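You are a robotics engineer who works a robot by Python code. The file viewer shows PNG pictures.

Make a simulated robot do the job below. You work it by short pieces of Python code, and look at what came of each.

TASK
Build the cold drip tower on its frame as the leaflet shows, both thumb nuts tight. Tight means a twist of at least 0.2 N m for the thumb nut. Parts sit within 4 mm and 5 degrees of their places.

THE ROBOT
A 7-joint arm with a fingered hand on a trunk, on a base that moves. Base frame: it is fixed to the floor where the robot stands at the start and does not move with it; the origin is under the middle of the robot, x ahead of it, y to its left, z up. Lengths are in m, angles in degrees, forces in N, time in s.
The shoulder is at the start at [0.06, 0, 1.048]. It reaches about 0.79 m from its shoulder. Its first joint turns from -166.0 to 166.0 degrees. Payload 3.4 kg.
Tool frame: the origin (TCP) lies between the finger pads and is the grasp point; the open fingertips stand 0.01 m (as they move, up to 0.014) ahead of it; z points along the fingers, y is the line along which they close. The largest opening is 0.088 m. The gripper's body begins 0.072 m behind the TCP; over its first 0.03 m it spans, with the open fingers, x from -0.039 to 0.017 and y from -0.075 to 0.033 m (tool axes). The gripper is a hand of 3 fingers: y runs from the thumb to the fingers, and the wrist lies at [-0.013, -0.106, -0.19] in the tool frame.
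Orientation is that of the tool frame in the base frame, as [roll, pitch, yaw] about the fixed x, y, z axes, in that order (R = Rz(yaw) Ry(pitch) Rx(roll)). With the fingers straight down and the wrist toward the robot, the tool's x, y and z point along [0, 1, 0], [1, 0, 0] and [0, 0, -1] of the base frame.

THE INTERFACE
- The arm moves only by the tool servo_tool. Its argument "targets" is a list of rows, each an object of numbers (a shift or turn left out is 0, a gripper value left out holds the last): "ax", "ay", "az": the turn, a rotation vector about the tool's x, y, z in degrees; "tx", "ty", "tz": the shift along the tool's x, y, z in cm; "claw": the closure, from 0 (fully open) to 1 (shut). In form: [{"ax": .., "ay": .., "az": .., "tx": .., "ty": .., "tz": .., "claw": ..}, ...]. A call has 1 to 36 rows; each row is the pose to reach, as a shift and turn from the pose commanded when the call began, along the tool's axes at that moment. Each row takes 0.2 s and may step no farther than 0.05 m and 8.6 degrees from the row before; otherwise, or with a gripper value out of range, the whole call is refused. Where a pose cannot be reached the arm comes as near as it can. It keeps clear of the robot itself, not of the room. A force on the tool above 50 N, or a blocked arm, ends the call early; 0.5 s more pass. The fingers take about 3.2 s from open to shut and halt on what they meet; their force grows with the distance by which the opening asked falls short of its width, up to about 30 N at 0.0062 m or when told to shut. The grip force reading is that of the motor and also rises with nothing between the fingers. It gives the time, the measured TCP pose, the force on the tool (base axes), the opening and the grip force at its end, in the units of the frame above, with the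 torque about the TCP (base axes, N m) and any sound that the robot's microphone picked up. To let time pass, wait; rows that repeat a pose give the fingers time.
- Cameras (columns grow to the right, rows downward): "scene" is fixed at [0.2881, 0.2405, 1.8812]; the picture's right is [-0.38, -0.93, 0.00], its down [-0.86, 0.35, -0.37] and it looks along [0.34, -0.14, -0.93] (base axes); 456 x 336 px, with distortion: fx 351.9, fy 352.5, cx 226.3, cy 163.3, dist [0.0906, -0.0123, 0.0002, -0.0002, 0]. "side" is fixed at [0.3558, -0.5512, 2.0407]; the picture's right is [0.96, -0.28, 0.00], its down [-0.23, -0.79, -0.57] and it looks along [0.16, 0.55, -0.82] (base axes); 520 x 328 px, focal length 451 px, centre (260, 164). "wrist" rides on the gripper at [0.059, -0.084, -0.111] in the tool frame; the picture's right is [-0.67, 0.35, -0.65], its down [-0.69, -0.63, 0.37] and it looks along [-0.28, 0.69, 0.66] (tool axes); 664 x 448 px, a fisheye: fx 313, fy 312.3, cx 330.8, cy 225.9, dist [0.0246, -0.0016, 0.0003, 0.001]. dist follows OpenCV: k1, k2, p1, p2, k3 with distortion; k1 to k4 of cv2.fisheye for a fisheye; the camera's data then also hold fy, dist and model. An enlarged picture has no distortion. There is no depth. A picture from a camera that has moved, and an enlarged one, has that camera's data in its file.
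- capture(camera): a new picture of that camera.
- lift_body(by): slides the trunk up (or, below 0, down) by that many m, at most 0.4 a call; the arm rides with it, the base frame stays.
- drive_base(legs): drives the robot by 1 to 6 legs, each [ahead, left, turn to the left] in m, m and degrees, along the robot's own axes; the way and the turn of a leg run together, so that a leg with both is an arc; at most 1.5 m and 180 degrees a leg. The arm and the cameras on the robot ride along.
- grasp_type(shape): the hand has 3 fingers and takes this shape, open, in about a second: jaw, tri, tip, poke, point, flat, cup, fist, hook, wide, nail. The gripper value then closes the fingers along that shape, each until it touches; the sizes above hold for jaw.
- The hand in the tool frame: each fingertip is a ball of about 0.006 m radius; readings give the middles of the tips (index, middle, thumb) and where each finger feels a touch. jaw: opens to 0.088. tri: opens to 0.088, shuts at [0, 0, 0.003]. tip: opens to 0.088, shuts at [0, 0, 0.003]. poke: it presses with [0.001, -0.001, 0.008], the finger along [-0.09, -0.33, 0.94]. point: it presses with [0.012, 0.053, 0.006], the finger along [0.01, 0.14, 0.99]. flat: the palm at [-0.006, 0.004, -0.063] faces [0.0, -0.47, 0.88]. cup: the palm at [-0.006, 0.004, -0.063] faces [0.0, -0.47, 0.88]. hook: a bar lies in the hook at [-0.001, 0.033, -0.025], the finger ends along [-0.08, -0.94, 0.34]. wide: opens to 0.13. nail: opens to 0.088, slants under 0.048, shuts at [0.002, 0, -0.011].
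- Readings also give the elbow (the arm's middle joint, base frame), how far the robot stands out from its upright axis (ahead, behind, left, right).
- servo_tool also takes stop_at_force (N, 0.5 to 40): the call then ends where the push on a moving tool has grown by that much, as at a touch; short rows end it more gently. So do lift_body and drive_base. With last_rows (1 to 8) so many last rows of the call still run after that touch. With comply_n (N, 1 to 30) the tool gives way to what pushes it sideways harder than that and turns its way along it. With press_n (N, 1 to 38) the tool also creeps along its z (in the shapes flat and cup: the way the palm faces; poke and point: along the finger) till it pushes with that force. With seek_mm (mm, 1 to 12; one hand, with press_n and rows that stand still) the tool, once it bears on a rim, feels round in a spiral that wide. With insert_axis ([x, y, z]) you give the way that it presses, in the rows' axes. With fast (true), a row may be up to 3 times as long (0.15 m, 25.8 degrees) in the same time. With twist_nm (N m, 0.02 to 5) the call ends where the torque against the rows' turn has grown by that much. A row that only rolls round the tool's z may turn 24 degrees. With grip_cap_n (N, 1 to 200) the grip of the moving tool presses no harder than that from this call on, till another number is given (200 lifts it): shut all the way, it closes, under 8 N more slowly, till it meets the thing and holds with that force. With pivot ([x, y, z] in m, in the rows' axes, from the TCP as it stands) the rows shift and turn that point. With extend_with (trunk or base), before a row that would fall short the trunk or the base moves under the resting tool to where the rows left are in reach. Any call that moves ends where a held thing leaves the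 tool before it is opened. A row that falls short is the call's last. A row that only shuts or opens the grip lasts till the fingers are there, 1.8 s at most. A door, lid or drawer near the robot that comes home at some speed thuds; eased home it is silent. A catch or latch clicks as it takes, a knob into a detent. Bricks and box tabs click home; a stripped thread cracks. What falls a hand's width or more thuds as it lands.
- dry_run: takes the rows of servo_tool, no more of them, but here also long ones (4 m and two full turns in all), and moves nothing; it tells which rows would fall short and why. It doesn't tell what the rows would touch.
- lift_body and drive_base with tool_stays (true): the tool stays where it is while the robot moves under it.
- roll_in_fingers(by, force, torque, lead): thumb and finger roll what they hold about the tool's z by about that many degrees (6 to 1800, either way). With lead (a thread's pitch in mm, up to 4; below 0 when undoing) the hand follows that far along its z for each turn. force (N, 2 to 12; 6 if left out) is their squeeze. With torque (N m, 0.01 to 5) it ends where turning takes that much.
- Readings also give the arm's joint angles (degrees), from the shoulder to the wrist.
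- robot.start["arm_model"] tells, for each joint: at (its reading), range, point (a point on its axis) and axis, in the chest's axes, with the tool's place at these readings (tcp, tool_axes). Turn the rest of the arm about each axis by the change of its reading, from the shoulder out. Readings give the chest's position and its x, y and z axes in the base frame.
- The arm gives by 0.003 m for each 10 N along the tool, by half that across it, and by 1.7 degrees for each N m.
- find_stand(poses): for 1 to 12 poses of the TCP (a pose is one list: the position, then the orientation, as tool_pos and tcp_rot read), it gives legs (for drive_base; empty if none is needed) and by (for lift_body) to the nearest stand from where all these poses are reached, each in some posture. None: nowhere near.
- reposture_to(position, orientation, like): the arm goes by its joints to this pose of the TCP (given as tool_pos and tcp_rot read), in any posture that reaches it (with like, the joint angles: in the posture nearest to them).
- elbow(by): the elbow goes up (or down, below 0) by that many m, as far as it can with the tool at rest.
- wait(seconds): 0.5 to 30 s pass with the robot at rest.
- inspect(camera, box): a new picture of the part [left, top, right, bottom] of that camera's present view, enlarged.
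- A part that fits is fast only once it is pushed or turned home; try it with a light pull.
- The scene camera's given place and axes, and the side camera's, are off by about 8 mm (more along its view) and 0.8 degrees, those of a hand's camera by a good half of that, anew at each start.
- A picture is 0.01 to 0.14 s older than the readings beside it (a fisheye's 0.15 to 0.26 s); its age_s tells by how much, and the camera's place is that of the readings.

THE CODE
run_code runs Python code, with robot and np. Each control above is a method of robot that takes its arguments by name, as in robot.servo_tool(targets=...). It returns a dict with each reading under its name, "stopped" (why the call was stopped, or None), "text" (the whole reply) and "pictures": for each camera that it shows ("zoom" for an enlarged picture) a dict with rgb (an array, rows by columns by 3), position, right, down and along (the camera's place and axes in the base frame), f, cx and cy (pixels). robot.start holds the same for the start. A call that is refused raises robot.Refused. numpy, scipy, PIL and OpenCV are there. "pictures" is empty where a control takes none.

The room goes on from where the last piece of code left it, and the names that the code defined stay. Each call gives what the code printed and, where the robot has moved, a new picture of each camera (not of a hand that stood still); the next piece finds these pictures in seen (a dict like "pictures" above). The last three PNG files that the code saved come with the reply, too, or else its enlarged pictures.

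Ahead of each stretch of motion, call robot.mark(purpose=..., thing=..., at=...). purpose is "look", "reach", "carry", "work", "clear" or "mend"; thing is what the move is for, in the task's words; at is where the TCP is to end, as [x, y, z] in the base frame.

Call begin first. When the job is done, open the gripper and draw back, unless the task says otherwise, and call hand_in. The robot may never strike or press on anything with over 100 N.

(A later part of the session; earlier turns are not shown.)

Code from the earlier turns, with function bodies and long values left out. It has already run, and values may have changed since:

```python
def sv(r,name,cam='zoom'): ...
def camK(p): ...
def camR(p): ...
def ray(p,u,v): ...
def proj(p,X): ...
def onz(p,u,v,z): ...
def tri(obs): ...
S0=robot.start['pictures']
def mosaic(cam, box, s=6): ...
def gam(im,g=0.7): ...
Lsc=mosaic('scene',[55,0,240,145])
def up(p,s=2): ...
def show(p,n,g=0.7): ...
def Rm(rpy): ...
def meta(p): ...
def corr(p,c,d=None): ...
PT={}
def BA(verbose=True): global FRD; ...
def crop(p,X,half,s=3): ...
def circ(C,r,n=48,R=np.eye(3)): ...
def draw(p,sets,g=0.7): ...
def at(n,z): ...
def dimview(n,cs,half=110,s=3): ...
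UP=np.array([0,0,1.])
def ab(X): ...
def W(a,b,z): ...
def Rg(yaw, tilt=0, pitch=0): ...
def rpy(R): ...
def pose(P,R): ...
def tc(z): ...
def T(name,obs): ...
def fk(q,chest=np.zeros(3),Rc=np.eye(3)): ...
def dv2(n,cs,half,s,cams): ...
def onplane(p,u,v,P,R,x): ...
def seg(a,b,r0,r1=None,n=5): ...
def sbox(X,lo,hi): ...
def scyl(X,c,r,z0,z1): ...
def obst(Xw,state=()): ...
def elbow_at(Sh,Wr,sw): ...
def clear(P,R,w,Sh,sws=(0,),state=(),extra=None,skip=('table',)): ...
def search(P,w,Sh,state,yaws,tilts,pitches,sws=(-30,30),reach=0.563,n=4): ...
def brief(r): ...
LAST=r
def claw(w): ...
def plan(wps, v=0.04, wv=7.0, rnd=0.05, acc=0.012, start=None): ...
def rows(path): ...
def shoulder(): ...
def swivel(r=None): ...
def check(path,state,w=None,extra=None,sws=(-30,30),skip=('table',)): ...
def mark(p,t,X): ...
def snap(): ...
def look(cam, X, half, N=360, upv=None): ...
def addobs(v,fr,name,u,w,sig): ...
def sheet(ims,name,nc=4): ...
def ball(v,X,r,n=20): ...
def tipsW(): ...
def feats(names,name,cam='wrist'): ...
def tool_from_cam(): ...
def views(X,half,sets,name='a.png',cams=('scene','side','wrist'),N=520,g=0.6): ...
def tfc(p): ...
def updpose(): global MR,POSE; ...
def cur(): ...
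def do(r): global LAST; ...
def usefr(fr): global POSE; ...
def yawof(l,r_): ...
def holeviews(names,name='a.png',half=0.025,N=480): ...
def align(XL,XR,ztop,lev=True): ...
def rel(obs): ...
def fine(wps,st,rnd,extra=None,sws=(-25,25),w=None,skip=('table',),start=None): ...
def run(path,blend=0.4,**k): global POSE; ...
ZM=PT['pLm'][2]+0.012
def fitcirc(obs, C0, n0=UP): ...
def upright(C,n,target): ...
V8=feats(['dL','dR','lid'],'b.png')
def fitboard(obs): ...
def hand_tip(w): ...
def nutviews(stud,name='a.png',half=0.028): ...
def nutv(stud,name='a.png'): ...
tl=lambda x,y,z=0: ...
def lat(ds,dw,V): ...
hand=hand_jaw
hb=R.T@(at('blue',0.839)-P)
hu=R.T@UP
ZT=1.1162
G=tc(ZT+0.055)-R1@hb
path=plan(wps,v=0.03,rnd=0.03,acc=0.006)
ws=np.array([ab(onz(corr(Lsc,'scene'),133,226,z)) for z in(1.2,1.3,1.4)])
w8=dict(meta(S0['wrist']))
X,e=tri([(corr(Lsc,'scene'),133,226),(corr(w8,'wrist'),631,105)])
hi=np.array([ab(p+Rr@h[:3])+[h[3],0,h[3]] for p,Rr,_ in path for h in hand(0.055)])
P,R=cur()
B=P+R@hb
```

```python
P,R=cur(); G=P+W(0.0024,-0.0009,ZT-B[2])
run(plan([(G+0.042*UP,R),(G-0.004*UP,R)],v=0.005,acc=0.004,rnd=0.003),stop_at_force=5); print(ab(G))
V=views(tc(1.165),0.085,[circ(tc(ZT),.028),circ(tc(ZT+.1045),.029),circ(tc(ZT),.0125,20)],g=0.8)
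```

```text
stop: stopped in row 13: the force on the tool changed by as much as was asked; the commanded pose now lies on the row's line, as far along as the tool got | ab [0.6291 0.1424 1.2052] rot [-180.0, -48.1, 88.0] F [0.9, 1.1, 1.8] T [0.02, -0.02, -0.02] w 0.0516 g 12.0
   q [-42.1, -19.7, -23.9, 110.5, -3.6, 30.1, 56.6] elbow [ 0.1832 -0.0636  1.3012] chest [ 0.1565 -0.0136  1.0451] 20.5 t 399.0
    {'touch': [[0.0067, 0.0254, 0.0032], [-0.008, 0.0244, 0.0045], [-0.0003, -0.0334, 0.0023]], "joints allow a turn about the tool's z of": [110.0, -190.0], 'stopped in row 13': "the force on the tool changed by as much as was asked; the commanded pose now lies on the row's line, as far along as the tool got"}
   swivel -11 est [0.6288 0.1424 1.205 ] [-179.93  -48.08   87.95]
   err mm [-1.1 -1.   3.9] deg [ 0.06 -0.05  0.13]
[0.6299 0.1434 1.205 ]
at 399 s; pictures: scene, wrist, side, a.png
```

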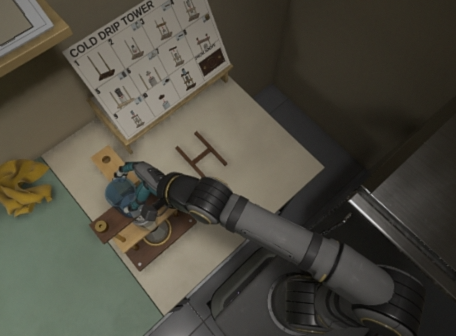

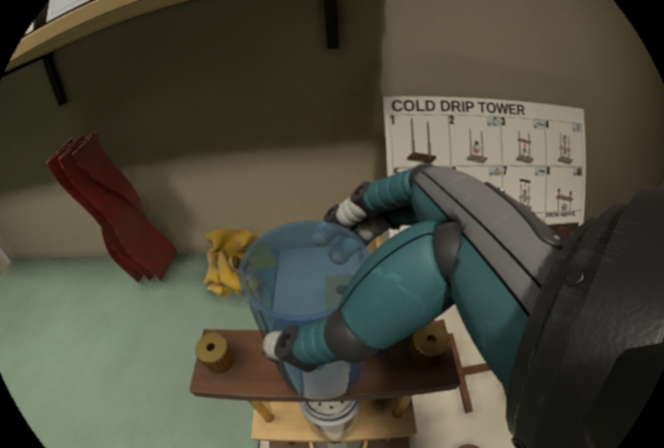

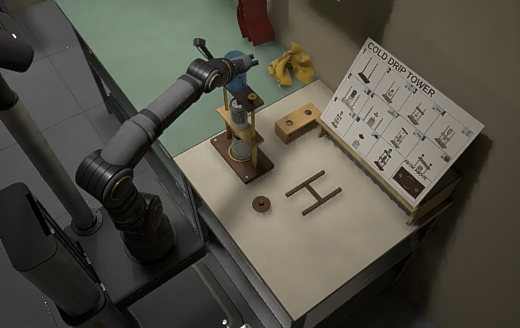

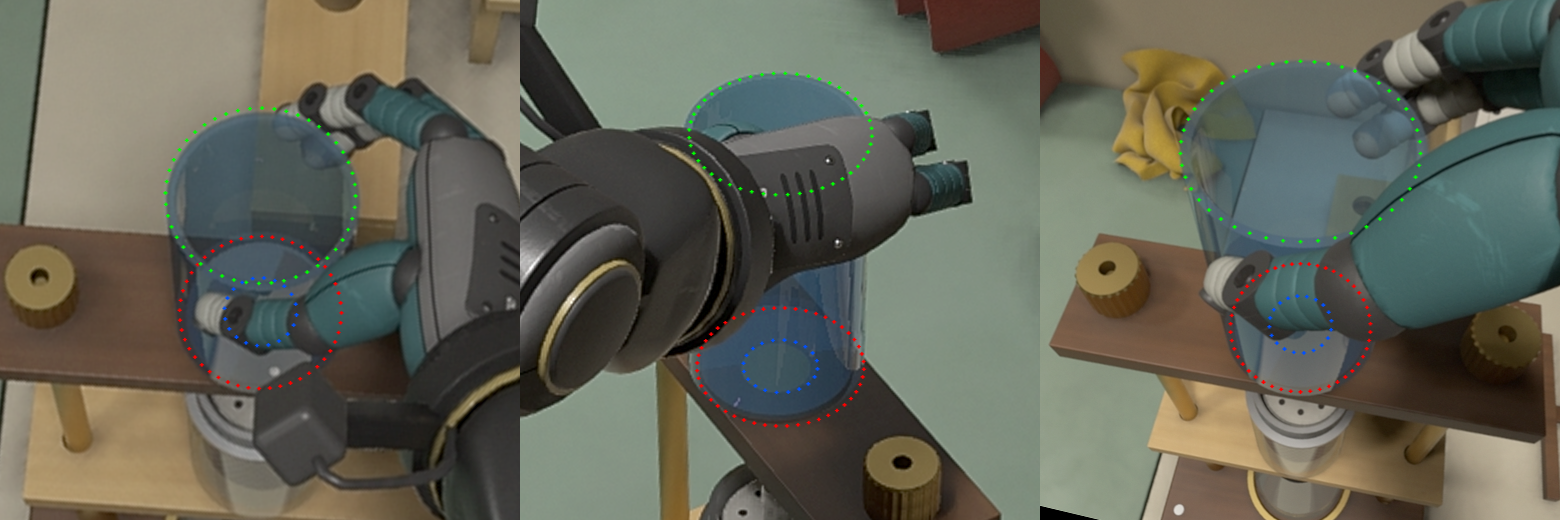

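```python
P,R=cur(); RL=Rg(22); off=np.array([0.0,0.0005,0.003]); GL=at('lid',0.7995)-RL@off
st=('mid','cyl','top','nuts','noclear','nocar','nobask','nonA','nonB','noblue','tank')
wps=[(P-0.035*R[:,2]+0.015*UP,R),(W(0.60,0.03,1.24),Rg(-10,35)),(W(0.575,-0.054,1.10),Rg(10,12),0.05),(GL+0.09*UP,RL,0.036),(GL+0.024*UP,RL)]
c=fine(wps,st,0.04,sws=(-40,50),w=0.08); path=plan(wps,v=0.04,rnd=0.04,acc=0.008); print(len(path),robot.dry_run(targets=rows(path))['text'])
c=fine([(w[0],w[1],0.08) for w in wps[:2]]+wps[2:],st,0.04,sws=(-40,50),w=0.08,start=(P,R))
```

```text
{'tank': (-0.006, array([0.627, 0.138, 1.212])), 'lid': (0.011, array([ 0.566, -0.055,  0.826]))} reach 0.276 0.425
19 every row is in reach
fingertips at the last pose, as now bent (base frame): [[0.569, 0.165, 0.821], [0.58, 0.153, 0.822], [0.525, 0.115, 0.822]]
{'tank': (-0.004, array([0.627, 0.138, 1.212])), 'lid': (0.011, array([ 0.566, -0.055,  0.826]))} reach 0.276 0.425
at 399 s; pictures: scene, wrist, side
```

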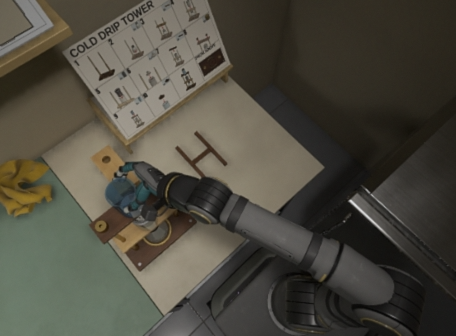

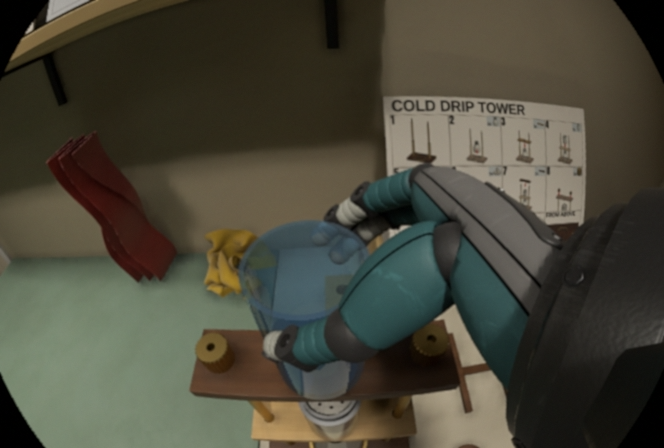

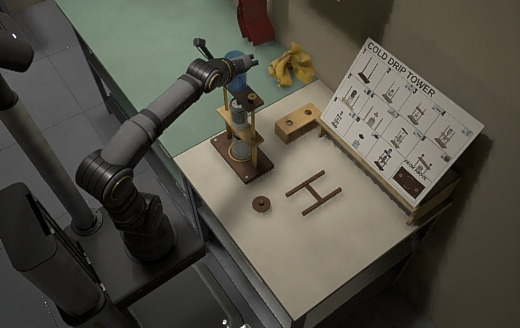

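```python
mark('clear','water tank',wps[0][0]); run([(P,R,0.08)])
wps[1]=(wps[1][0],wps[1][1],0.08)
c=fine(wps,st,0.04,sws=(-40,50))
if c>0.003:
    mark('reach','lid',GL); run(plan(wps,v=0.04,rnd=0.04,acc=0.008),blend=0.7,grip_cap_n=8); print(LAST['fingertips'])
    V=views(PT['lid'],0.045,[circ(PT['lid'],.006,16),circ(at('lid',.791),.03),tipsW()])
    VB=views(tc(1.175),0.075,[circ(tc(ZT),.028,32),circ(tc(ZT+.1045),.029,32),circ(tc(ZT),.0125,20)],'b.png',('scene','side'),720,g=0.8)
```

```text
stop: None | ab [0.6289 0.1422 1.2047] rot [-179.8, -48.1, 87.9] F [-0.1, -0.5, 0.4] T [-0.03, 0.01, 0.01] w 0.0807 g 0.2
   q [-42.1, -19.7, -23.9, 110.5, -3.6, 30.2, 56.6] elbow [ 0.1832 -0.0636  1.3012] chest [ 0.1565 -0.0137  1.0451] 20.5 t 400.4
    {'mean force': [0.0, 0.3, 0.38], "joints allow a turn about the tool's z of": [110.0, -190.0]}
   swivel -11 est [0.6286 0.1421 1.2043] [-179.86  -48.06   87.96]
   err mm [-0.3 -0.3 -0.6] deg [0.   0.06 0.07]
{'tank': (0.007, array([0.627, 0.138, 1.211])), 'lid': (0.011, array([ 0.566, -0.055,  0.826]))} reach 0.276 0.425
stop: None | ab [ 0.5687 -0.0532  0.8277] rot [-179.9, 0.2, 131.4] F [0.1, -1.0, 0.2] T [0.0, 0.01, -0.01] w 0.0369 g 0.0
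   q [-102.9, -32.0, -121.4, 137.4, -23.5, -1.2, -26.6] elbow [ 0.2811 -0.1538  1.2592] chest [ 0.1567 -0.014   1.0449] 20.5 t 405.5
    {"joints allow a turn about the tool's z of": [20.0, -200.0]}
   swivel -26 est [ 0.5685 -0.053   0.8273] [-179.91    0.19  131.4 ]
   err mm [2.1 1.7 0.8] deg [-0.21  0.01 -0.23]
[[0.0075, 0.0235, 0.0029], [-0.0064, 0.0238, 0.0033], [0.0004, -0.0252, 0.0019]]
at 406 s; pictures: scene, wrist, side, a.png, b.png
```

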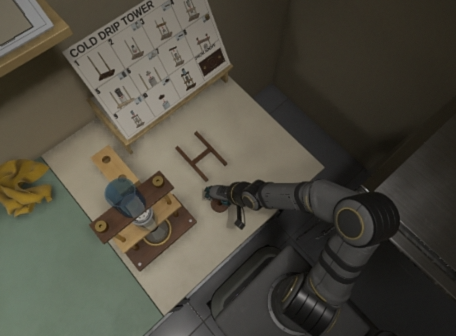

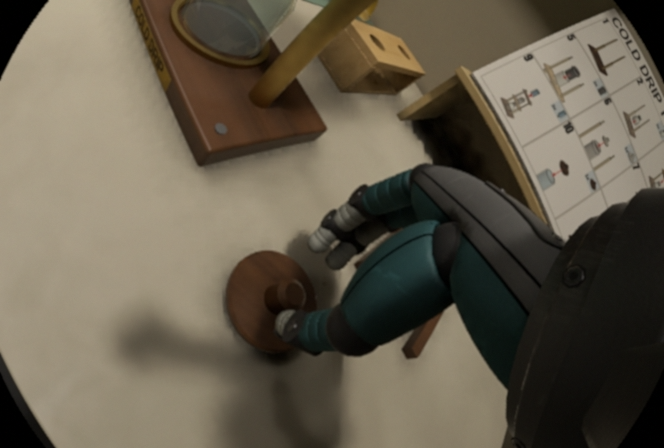

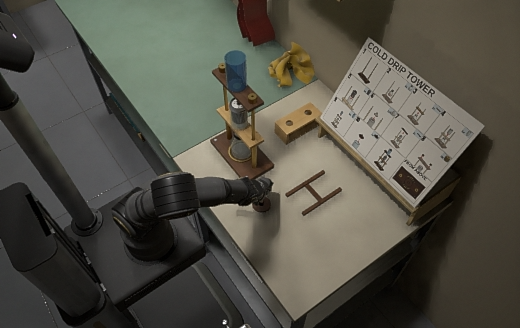

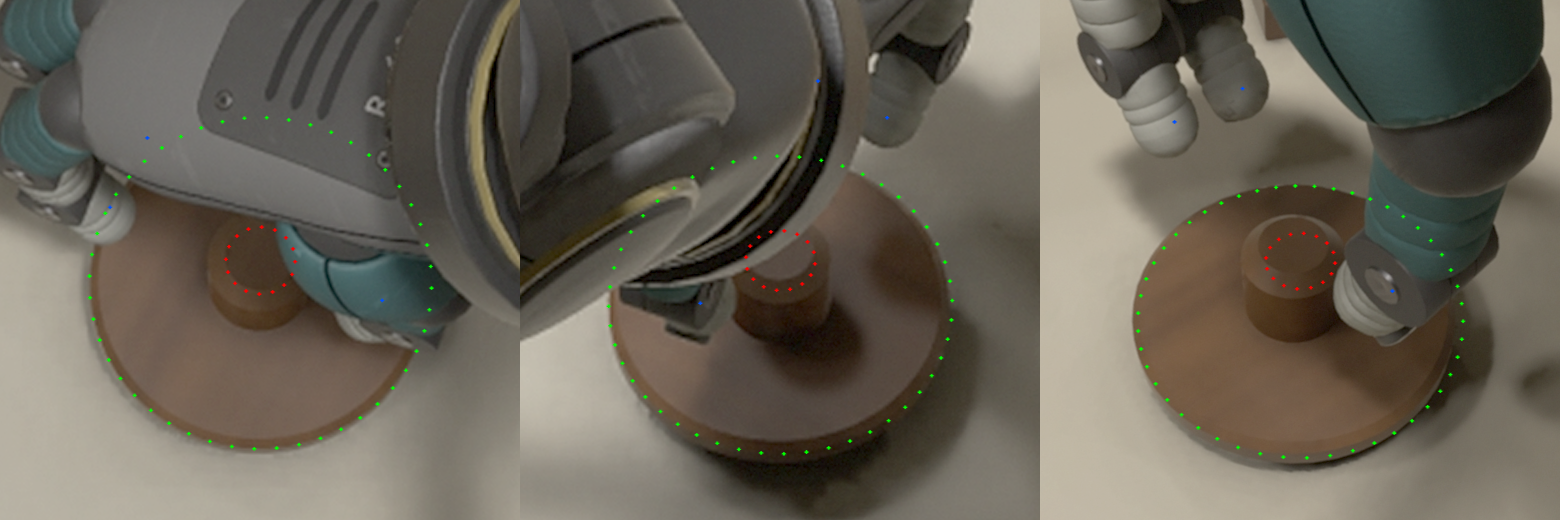

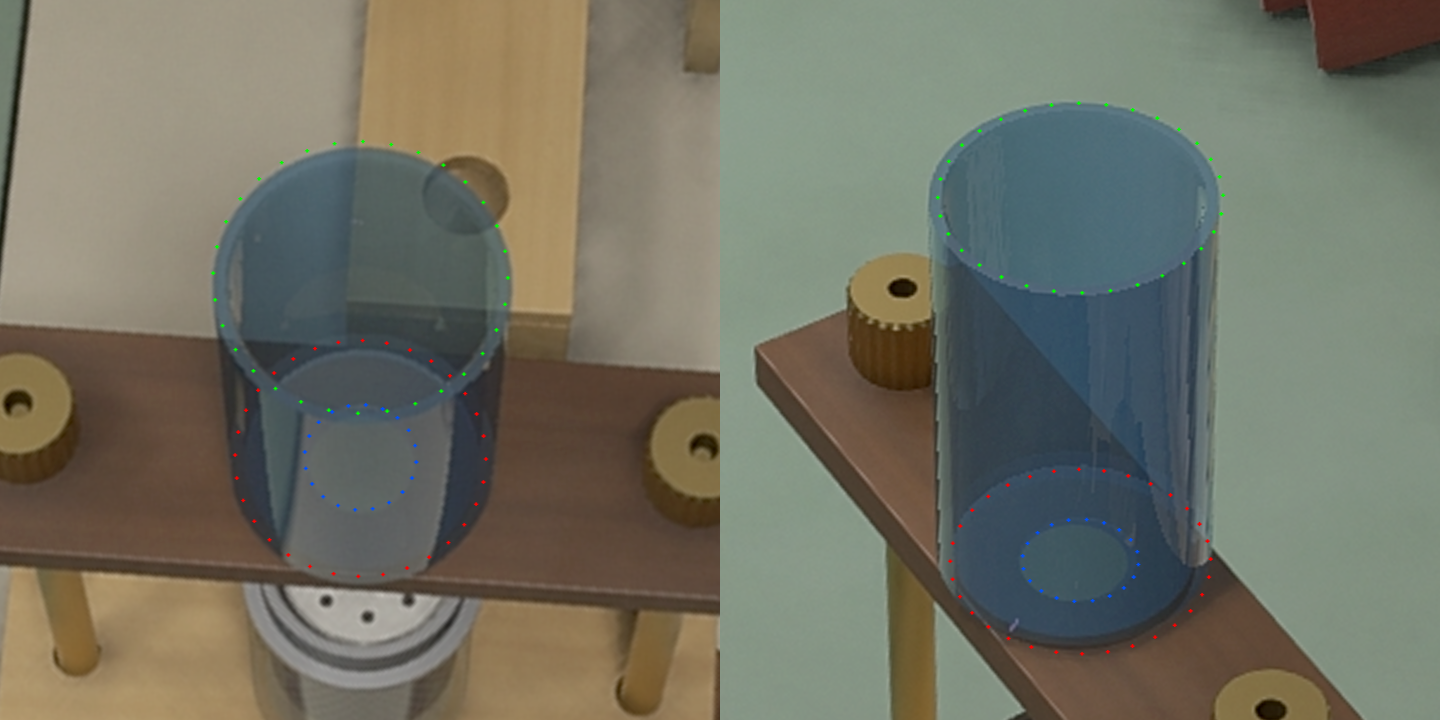

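```python
P,R=cur(); POSE=(P+R@np.array([0.0005,0.001,0]),R); GL2=GL+0.0008*UP
r=run(plan([(GL2,RL,0.028)],v=0.01,acc=0.005)+[(GL2,RL,0.0)],grip_cap_n=8); print(r['fingertips'])
P,R=cur(); hb=R.T@(at('lid',0.7795)-P); hu=R.T@UP; print(hb)
TK=tc(ZT+.1048)+W(-0.0014,-0.0002,0)
if sum(t is not None for t in r.get('touch',[]))>=2 and 0.006<r['width']<0.018:
    ex=np.array([list(R.T@(x-P))+[.005] for x in circ(at('lid',.786),.026,16)])
    R1=Rg(8); G=TK+0.007*UP-R1@hb
    wps=[(P+0.07*UP,R),(W(0.59,-0.03,1.15),Rg(15)),(W(0.61,0.05,1.28),R1),(G+0.025*UP,R1),(G,R1)]
    c=fine(wps,st+('nolid',),0.05,ex,sws=(-40,45))
    path=plan(wps,v=0.04,rnd=0.05,acc=0.007); print(len(path),robot.dry_run(targets=rows(path))['text'])
    if c>0.005:
        mark('carry','lid',G-0.013*UP); run(path,blend=0.7)
        P,R=cur(); B=P+R@hb
        V=views(TK+0.012*UP,0.045,[circ(B+0.0115*UP,.03,32),circ(B+0.0275*UP,.006,16),circ(TK,.029,32)],g=0.7,cams=('side','wrist'),N=720)
```

```text
stop: None | ab [ 0.5654 -0.056   0.804 ] rot [-179.9, 0.2, 131.4] F [0.2, -0.7, 1.1] T [-0.02, 0.01, -0.01] w 0.0129 g 5.7
   q [-108.9, -34.9, -129.4, 136.9, -24.2, -5.5, -28.4] elbow [ 0.3007 -0.1642  1.2465] chest [ 0.1567 -0.0141  1.0449] 20.5 t 408.1
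    {'touch': [[0.005, 0.008, 0.0033], [-0.0045, 0.0082, 0.0027], [0.0001, -0.01, 0.0027]], "joints allow a turn about the tool's z of": [20.0, -200.0]}
   swivel -27 est [ 0.5649 -0.056   0.8036] [-179.91    0.18  131.37]
   err mm [-1.5 -1.3  0.3] deg [-0.2   0.02 -0.26]
[[0.0067, 0.0109, 0.0032], [-0.007, 0.0112, 0.0031], [0.0003, -0.0126, 0.0023]]
[0.0003 0.0013 0.0239]
{'tank': (0.008, array([0.626, 0.147, 1.252]))} reach 0.275 0.536
21 every row is in reach
fingertips at the last pose, as now bent (base frame): [[0.548, 0.357, 1.248], [0.554, 0.345, 1.248], [0.53, 0.34, 1.249]]
stop: None | ab [0.627  0.1453 1.2509] rot [179.8, -0.1, 117.6] F [-0.5, 0.2, 0.0] T [-0.02, -0.01, -0.01] w 0.0117 g 8.0
   q [-60.1, 5.6, -42.8, 65.8, -3.2, 73.5, 11.7] elbow [0.264  0.0162 1.3019] chest [ 0.1567 -0.0133  1.0455] 20.5 t 412.9
    {'touch': [[0.0051, 0.0068, 0.003], [-0.0059, 0.0064, 0.0029], [-0.0004, -0.009, 0.0028]], "joints allow a turn about the tool's z of": [60.0, -70.0]}
   swivel 5 est [0.6274 0.145  1.2509] [179.74  -0.14 117.54]
   err mm [ 1.  -1.7 -1. ] deg [ 0.18 -0.23 -0.1 ]
at 413 s; pictures: scene, wrist, side, a.png
```

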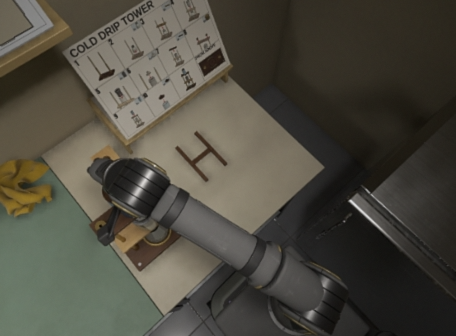

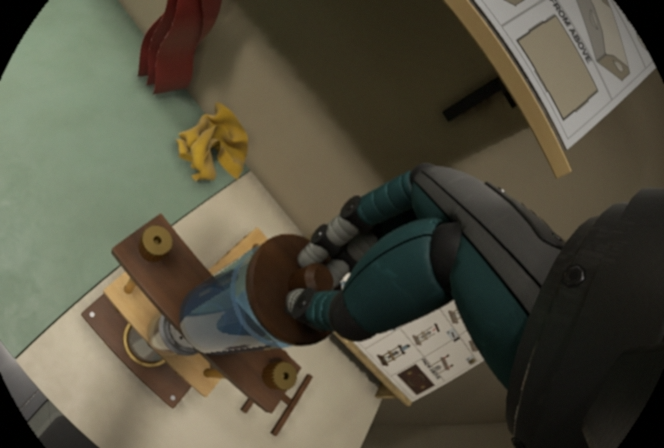

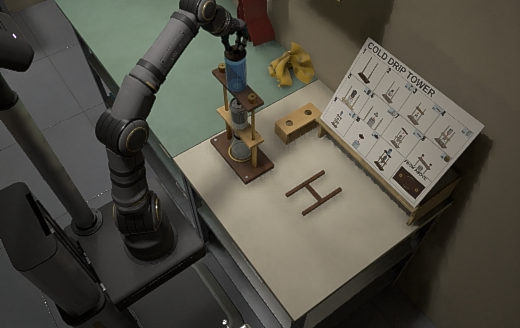

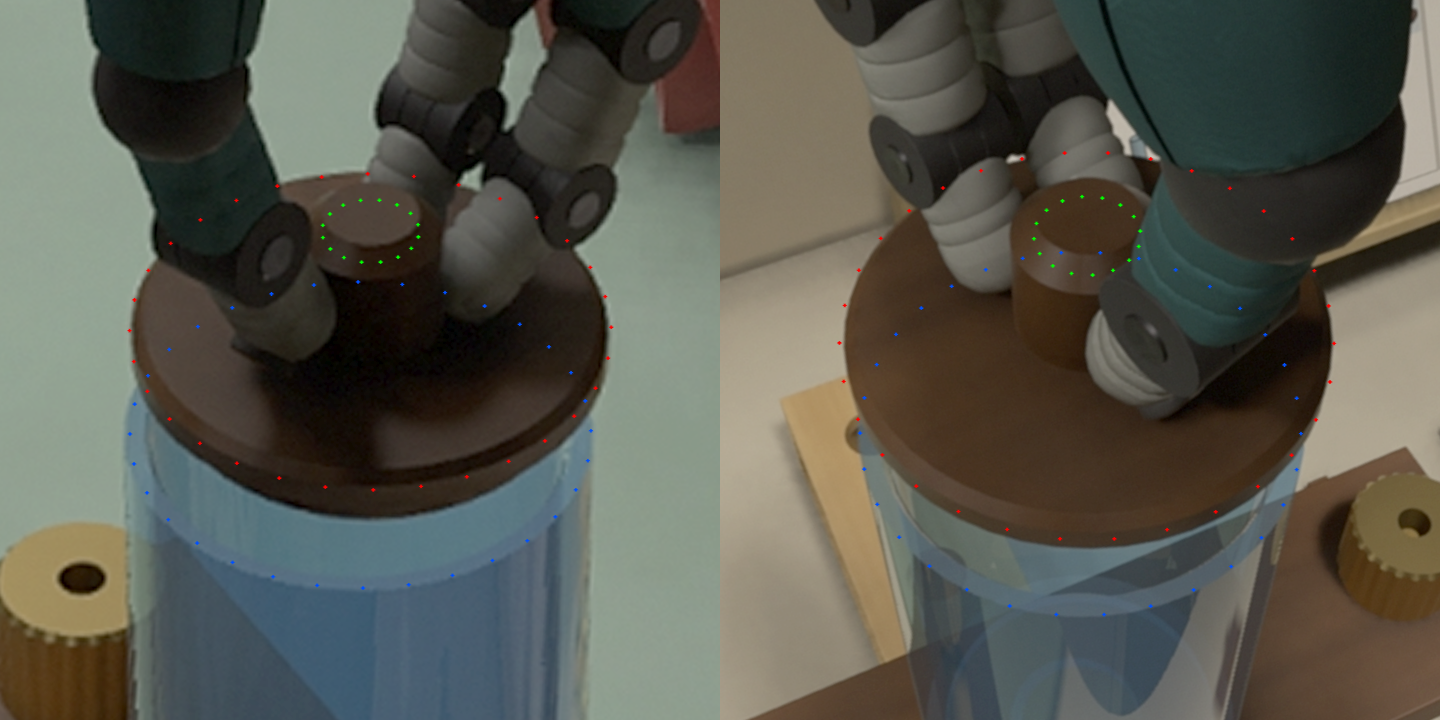

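```python
d=lat(0.00155,0.0009,V); print(ab(d)*1000)
P,R=cur(); G=P-d-0.002*UP
run([(G,R,None)]+plan([(G-0.015*UP,R)],v=0.002,acc=0.001,start=(G,R)),stop_at_force=3)
P,R=cur(); B=P+R@hb; print('plug depth',TK[2]-B[2])
V=views(TK+0.005*UP,0.045,[circ(TK+0.005*UP,.03,32),circ(TK+0.022*UP,.006,16),circ(TK,.029,32)],g=0.7,cams=('side','wrist'),N=720)
```

```text
[ 0.9382 -1.4358  0.    ]
stop: stopped in row 10: the force on the tool changed by as much as was asked; the commanded pose now lies on the row's line, as far along as the tool got | ab [0.6255 0.147  1.2372] rot [179.8, -0.2, 117.6] F [-0.4, -0.7, 2.1] T [0.03, 0.03, -0.02] w 0.0117 g 8.1
   q [-61.8, 3.2, -41.6, 70.8, -6.3, 70.5, 14.0] elbow [0.2525 0.0143 1.3006] chest [ 0.1567 -0.0135  1.0454] 20.5 t 415.6
    {'touch': [[0.0052, 0.0075, 0.0034], [-0.0057, 0.0068, 0.0034], [-0.0006, -0.0101, 0.0033]], "joints allow a turn about the tool's z of": [70.0, -80.0], 'stopped in row 10': "the force on the tool changed by as much as was asked; the commanded pose now lies on the row's line, as far along as the tool got"}
   swivel 5 est [0.6249 0.1472 1.2371] [179.84  -0.18 117.55]
   err mm [-1.3  0.3  2.9] deg [ 0.1   0.   -0.03]
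plug depth 0.00781183631721083
at 416 s; pictures: scene, wrist, side, a.png
```

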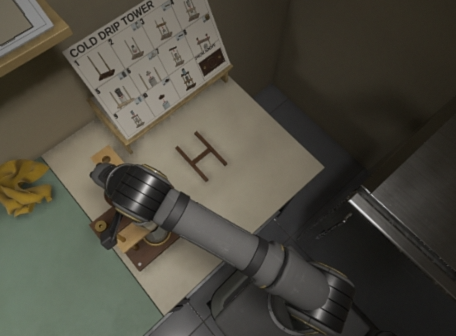

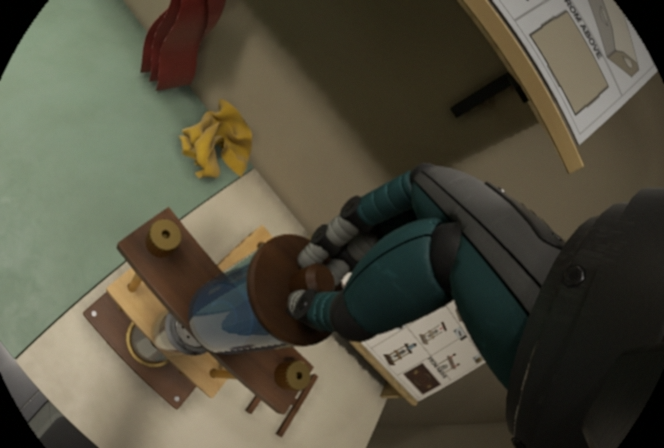

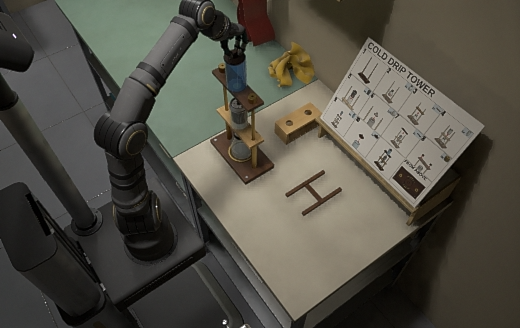

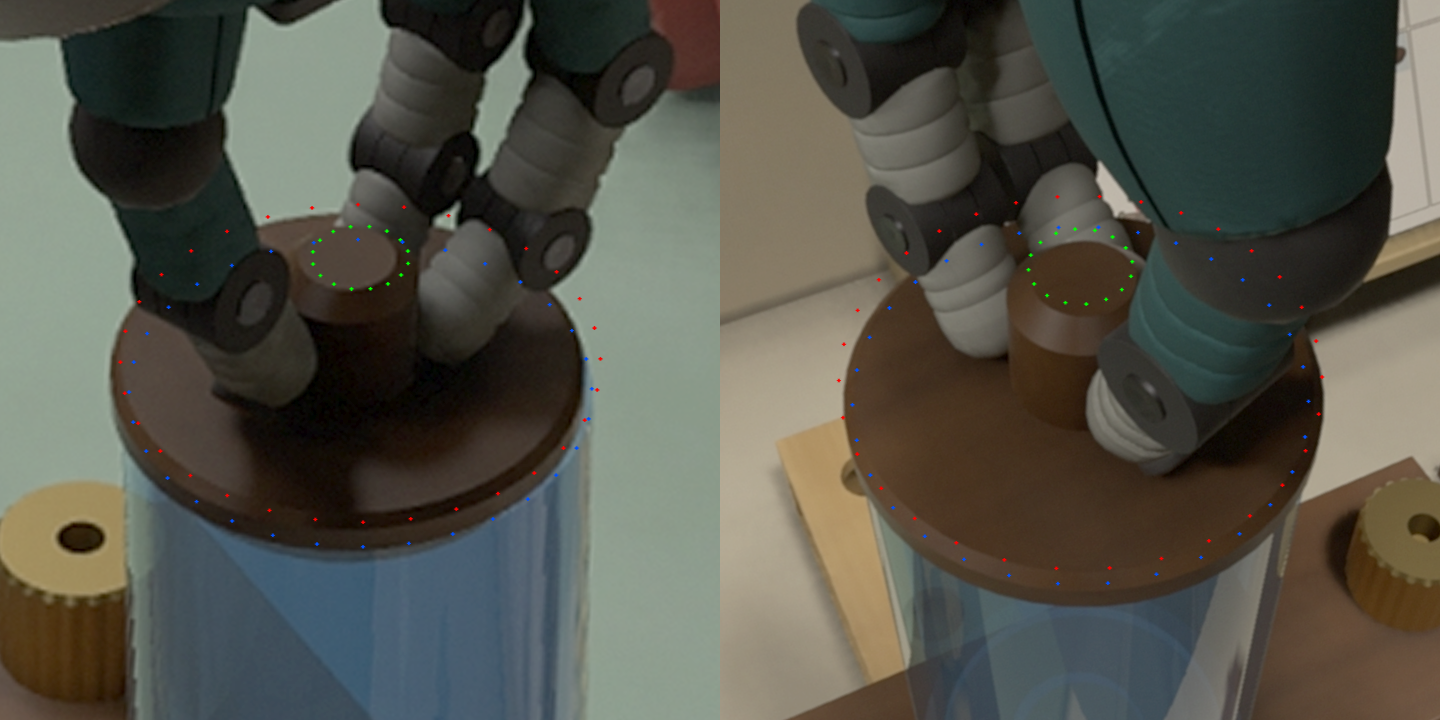

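```python
d=lat(-0.0015,0.0002,V); print(ab(d)*1000)
P,R=cur(); G=P-d+0.0004*UP
mark('clear','lid',W(0.5,-0.08,1.25))
run([(G,R,None),(G,R,0.04)],grip_cap_n=8)
P,R=cur(); wps=[(P+0.04*UP,R,0.05),(W(0.56,0.06,1.28),R,0.07),(W(0.50,-0.12,1.24),Rg(-10),0.087)]
c=fine(wps,st+('nolid',),0.04); path=plan(wps,v=0.035,rnd=0.04,acc=0.008); print(robot.dry_run(targets=rows(path))['text'])
run(path)
AX_=[circ(tc(ZT+.1098),.03,32),circ(tc(ZT+.1268),.006,12),circ(tc(ZT),.028,32)]
V=views(tc(1.18),0.095,AX_,'a.png',('scene','side'),720,g=0.7)
V2_=views(tc(0.94),0.15,[circ(tc(ZM),.028,24),circ(tc(1.046),.025,24),circ(tc(0.7995),.036,24),[PT['dL'],PT['dR']]],'b.png',('scene','side'),720,g=0.7)
V3_=views(tc(1.03),0.26,[],'c.png',('wrist','side'),720,g=0.7)
```

```text
[-1.4623  0.4845  0.    ]
stop: None | ab [0.6272 0.1454 1.2365] rot [179.7, -0.2, 117.6] F [0.3, 0.6, 1.0] T [0.01, 0.02, 0.03] w 0.0406 g 0.0
   q [-61.3, 3.4, -41.9, 70.7, -5.9, 70.3, 13.4] elbow [0.2579 0.0131 1.3035] chest [ 0.1567 -0.0134  1.0455] 20.5 t 418.1
    {'touch': [None, [-0.0101, 0.0264, 0.0097], None], "joints allow a turn about the tool's z of": [70.0, -80.0]}
   swivel 4 est [0.6272 0.1451 1.2362] [179.7   -0.21 117.55]
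   err mm [ 0.8 -1.6 -1.3] deg [ 0.04 -0.13 -0.  ]
{'tank': (0.014, array([0.627, 0.146, 1.245]))} reach 0.437 0.531
every row is in reach
fingertips at the last pose, as now bent (base frame): [[0.535, 0.065, 1.237], [0.539, 0.051, 1.237], [0.485, 0.049, 1.237]]
stop: None | ab [ 0.503  -0.1218  1.2407] rot [-180.0, 0.2, 99.7] F [0.5, -0.3, 0.8] T [0.03, 0.01, -0.02] w 0.0845 g 0.1
   q [-45.1, -38.9, -35.2, 95.2, -33.7, 80.6, 14.5] elbow [ 0.1326 -0.1275  1.2661] chest [ 0.1559 -0.014   1.0462] 20.5 t 422.2
    {"joints allow a turn about the tool's z of": [100.0, -90.0]}
   swivel -50 est [ 0.5022 -0.1211  1.2409] [-179.93    0.21   99.68]
   err mm [ 2.2 -1.1  0.9] deg [-0.2   0.1   0.04]
at 422 s; pictures: scene, wrist, side, a.png, b.png, c.png
```

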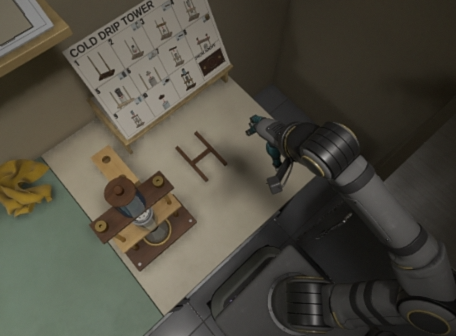

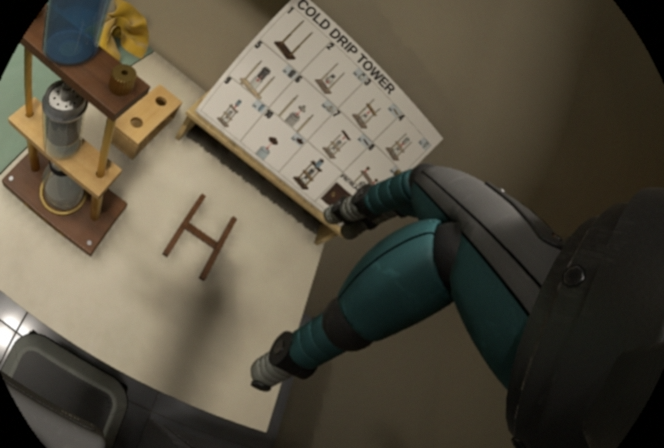

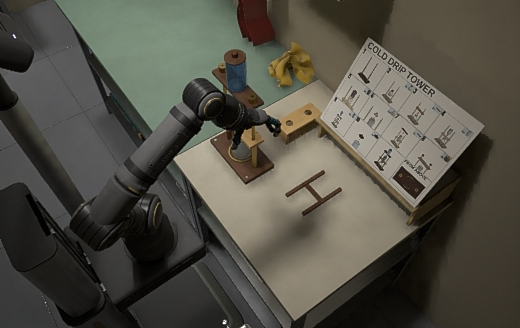

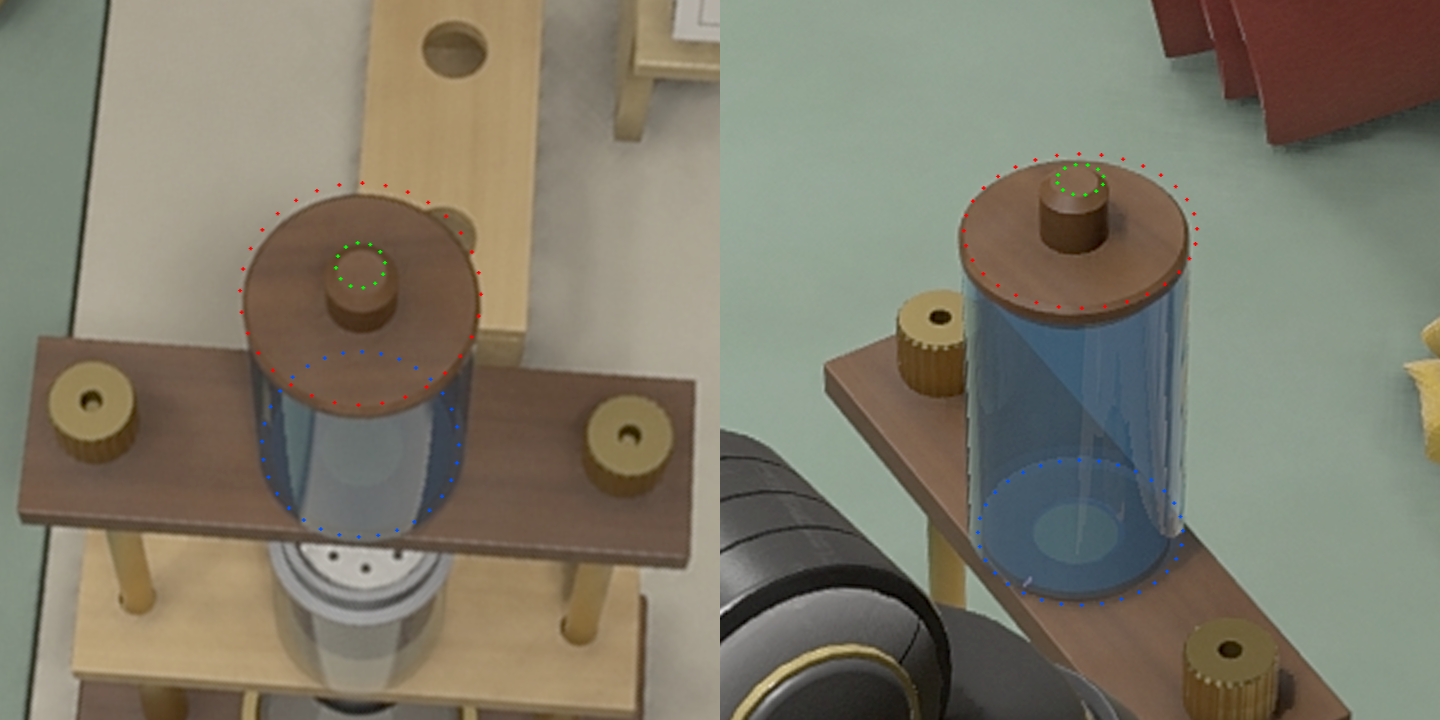

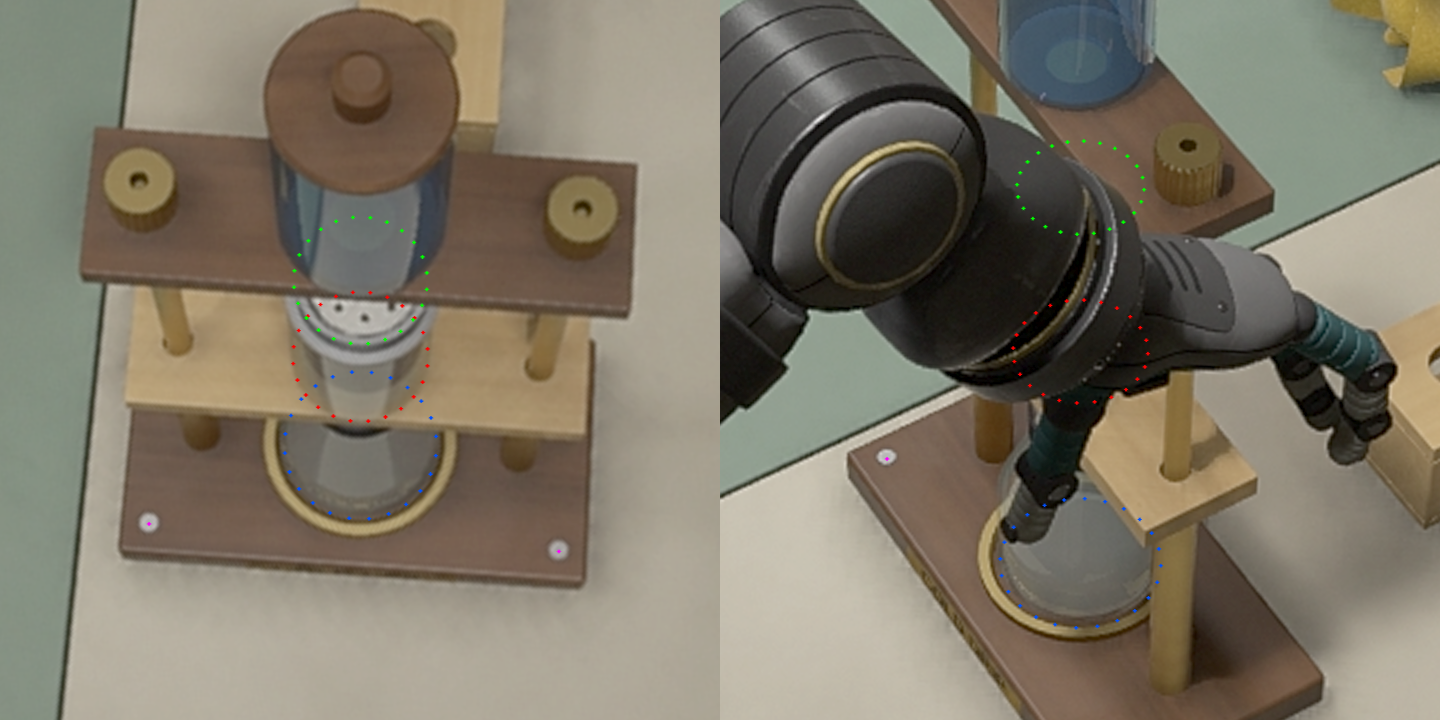

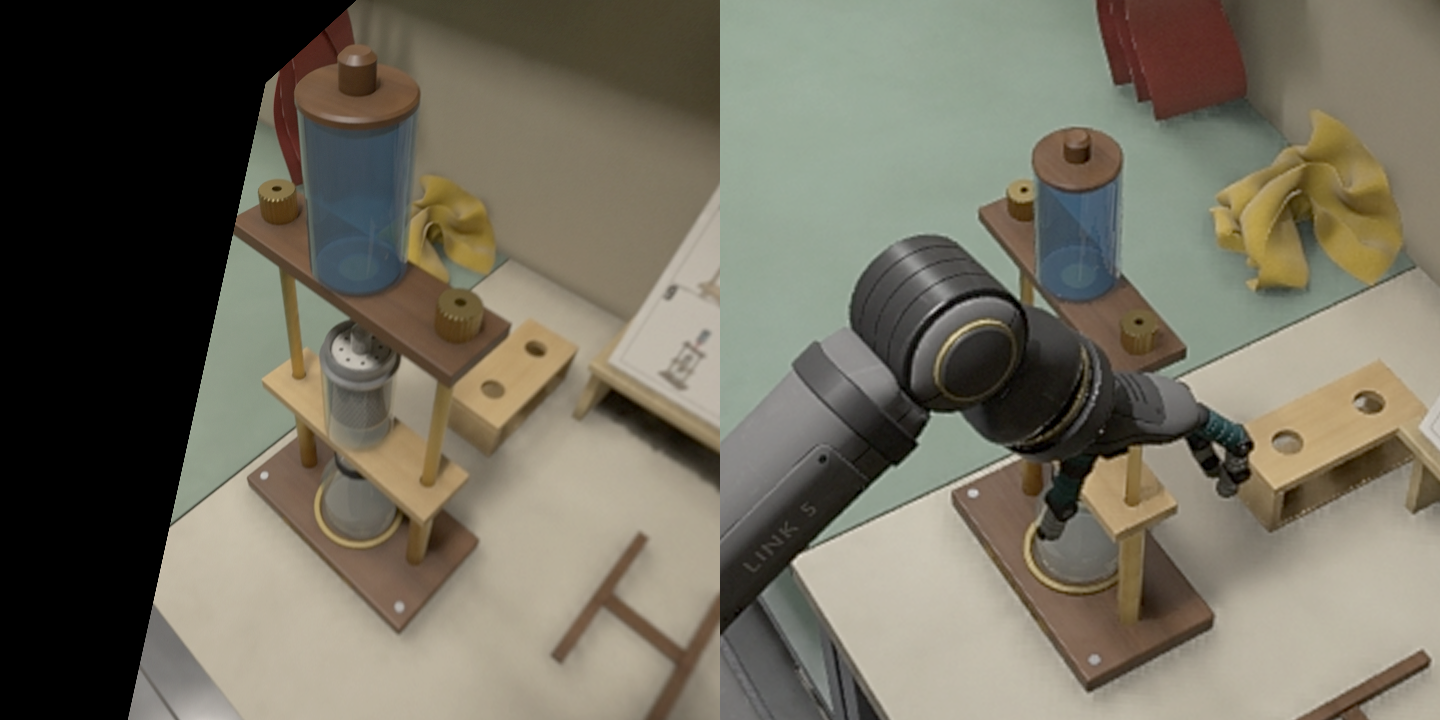

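```python
for n_,a_,b_,ref in[('lid knob',(361.5,274),(355,180),tc(ZT)),('nut L',(91,400.5),(220,317),at('pLt',ZT)),('nut R',(629.5,434.5),(510.5,649.5),at('pRt',ZT))]:
    X,e=tri([(V['scene'],*a_),(V['side'],*b_)]); print(n_,np.round(ab(X-ref)*1000,1),np.round(e,4))
```

```text
lid knob [ -2.3  -0.6 127.7] [0.0005 0.0005]
nut L [-0.1 -0.  20.6] [0.0001 0.0001]
nut R [ 0.1  0.2 20.3] [0. 0.]
at 422 s; pictures: none, as the robot has not moved
```

Request:
hand_in()

```text
Handed in.
```

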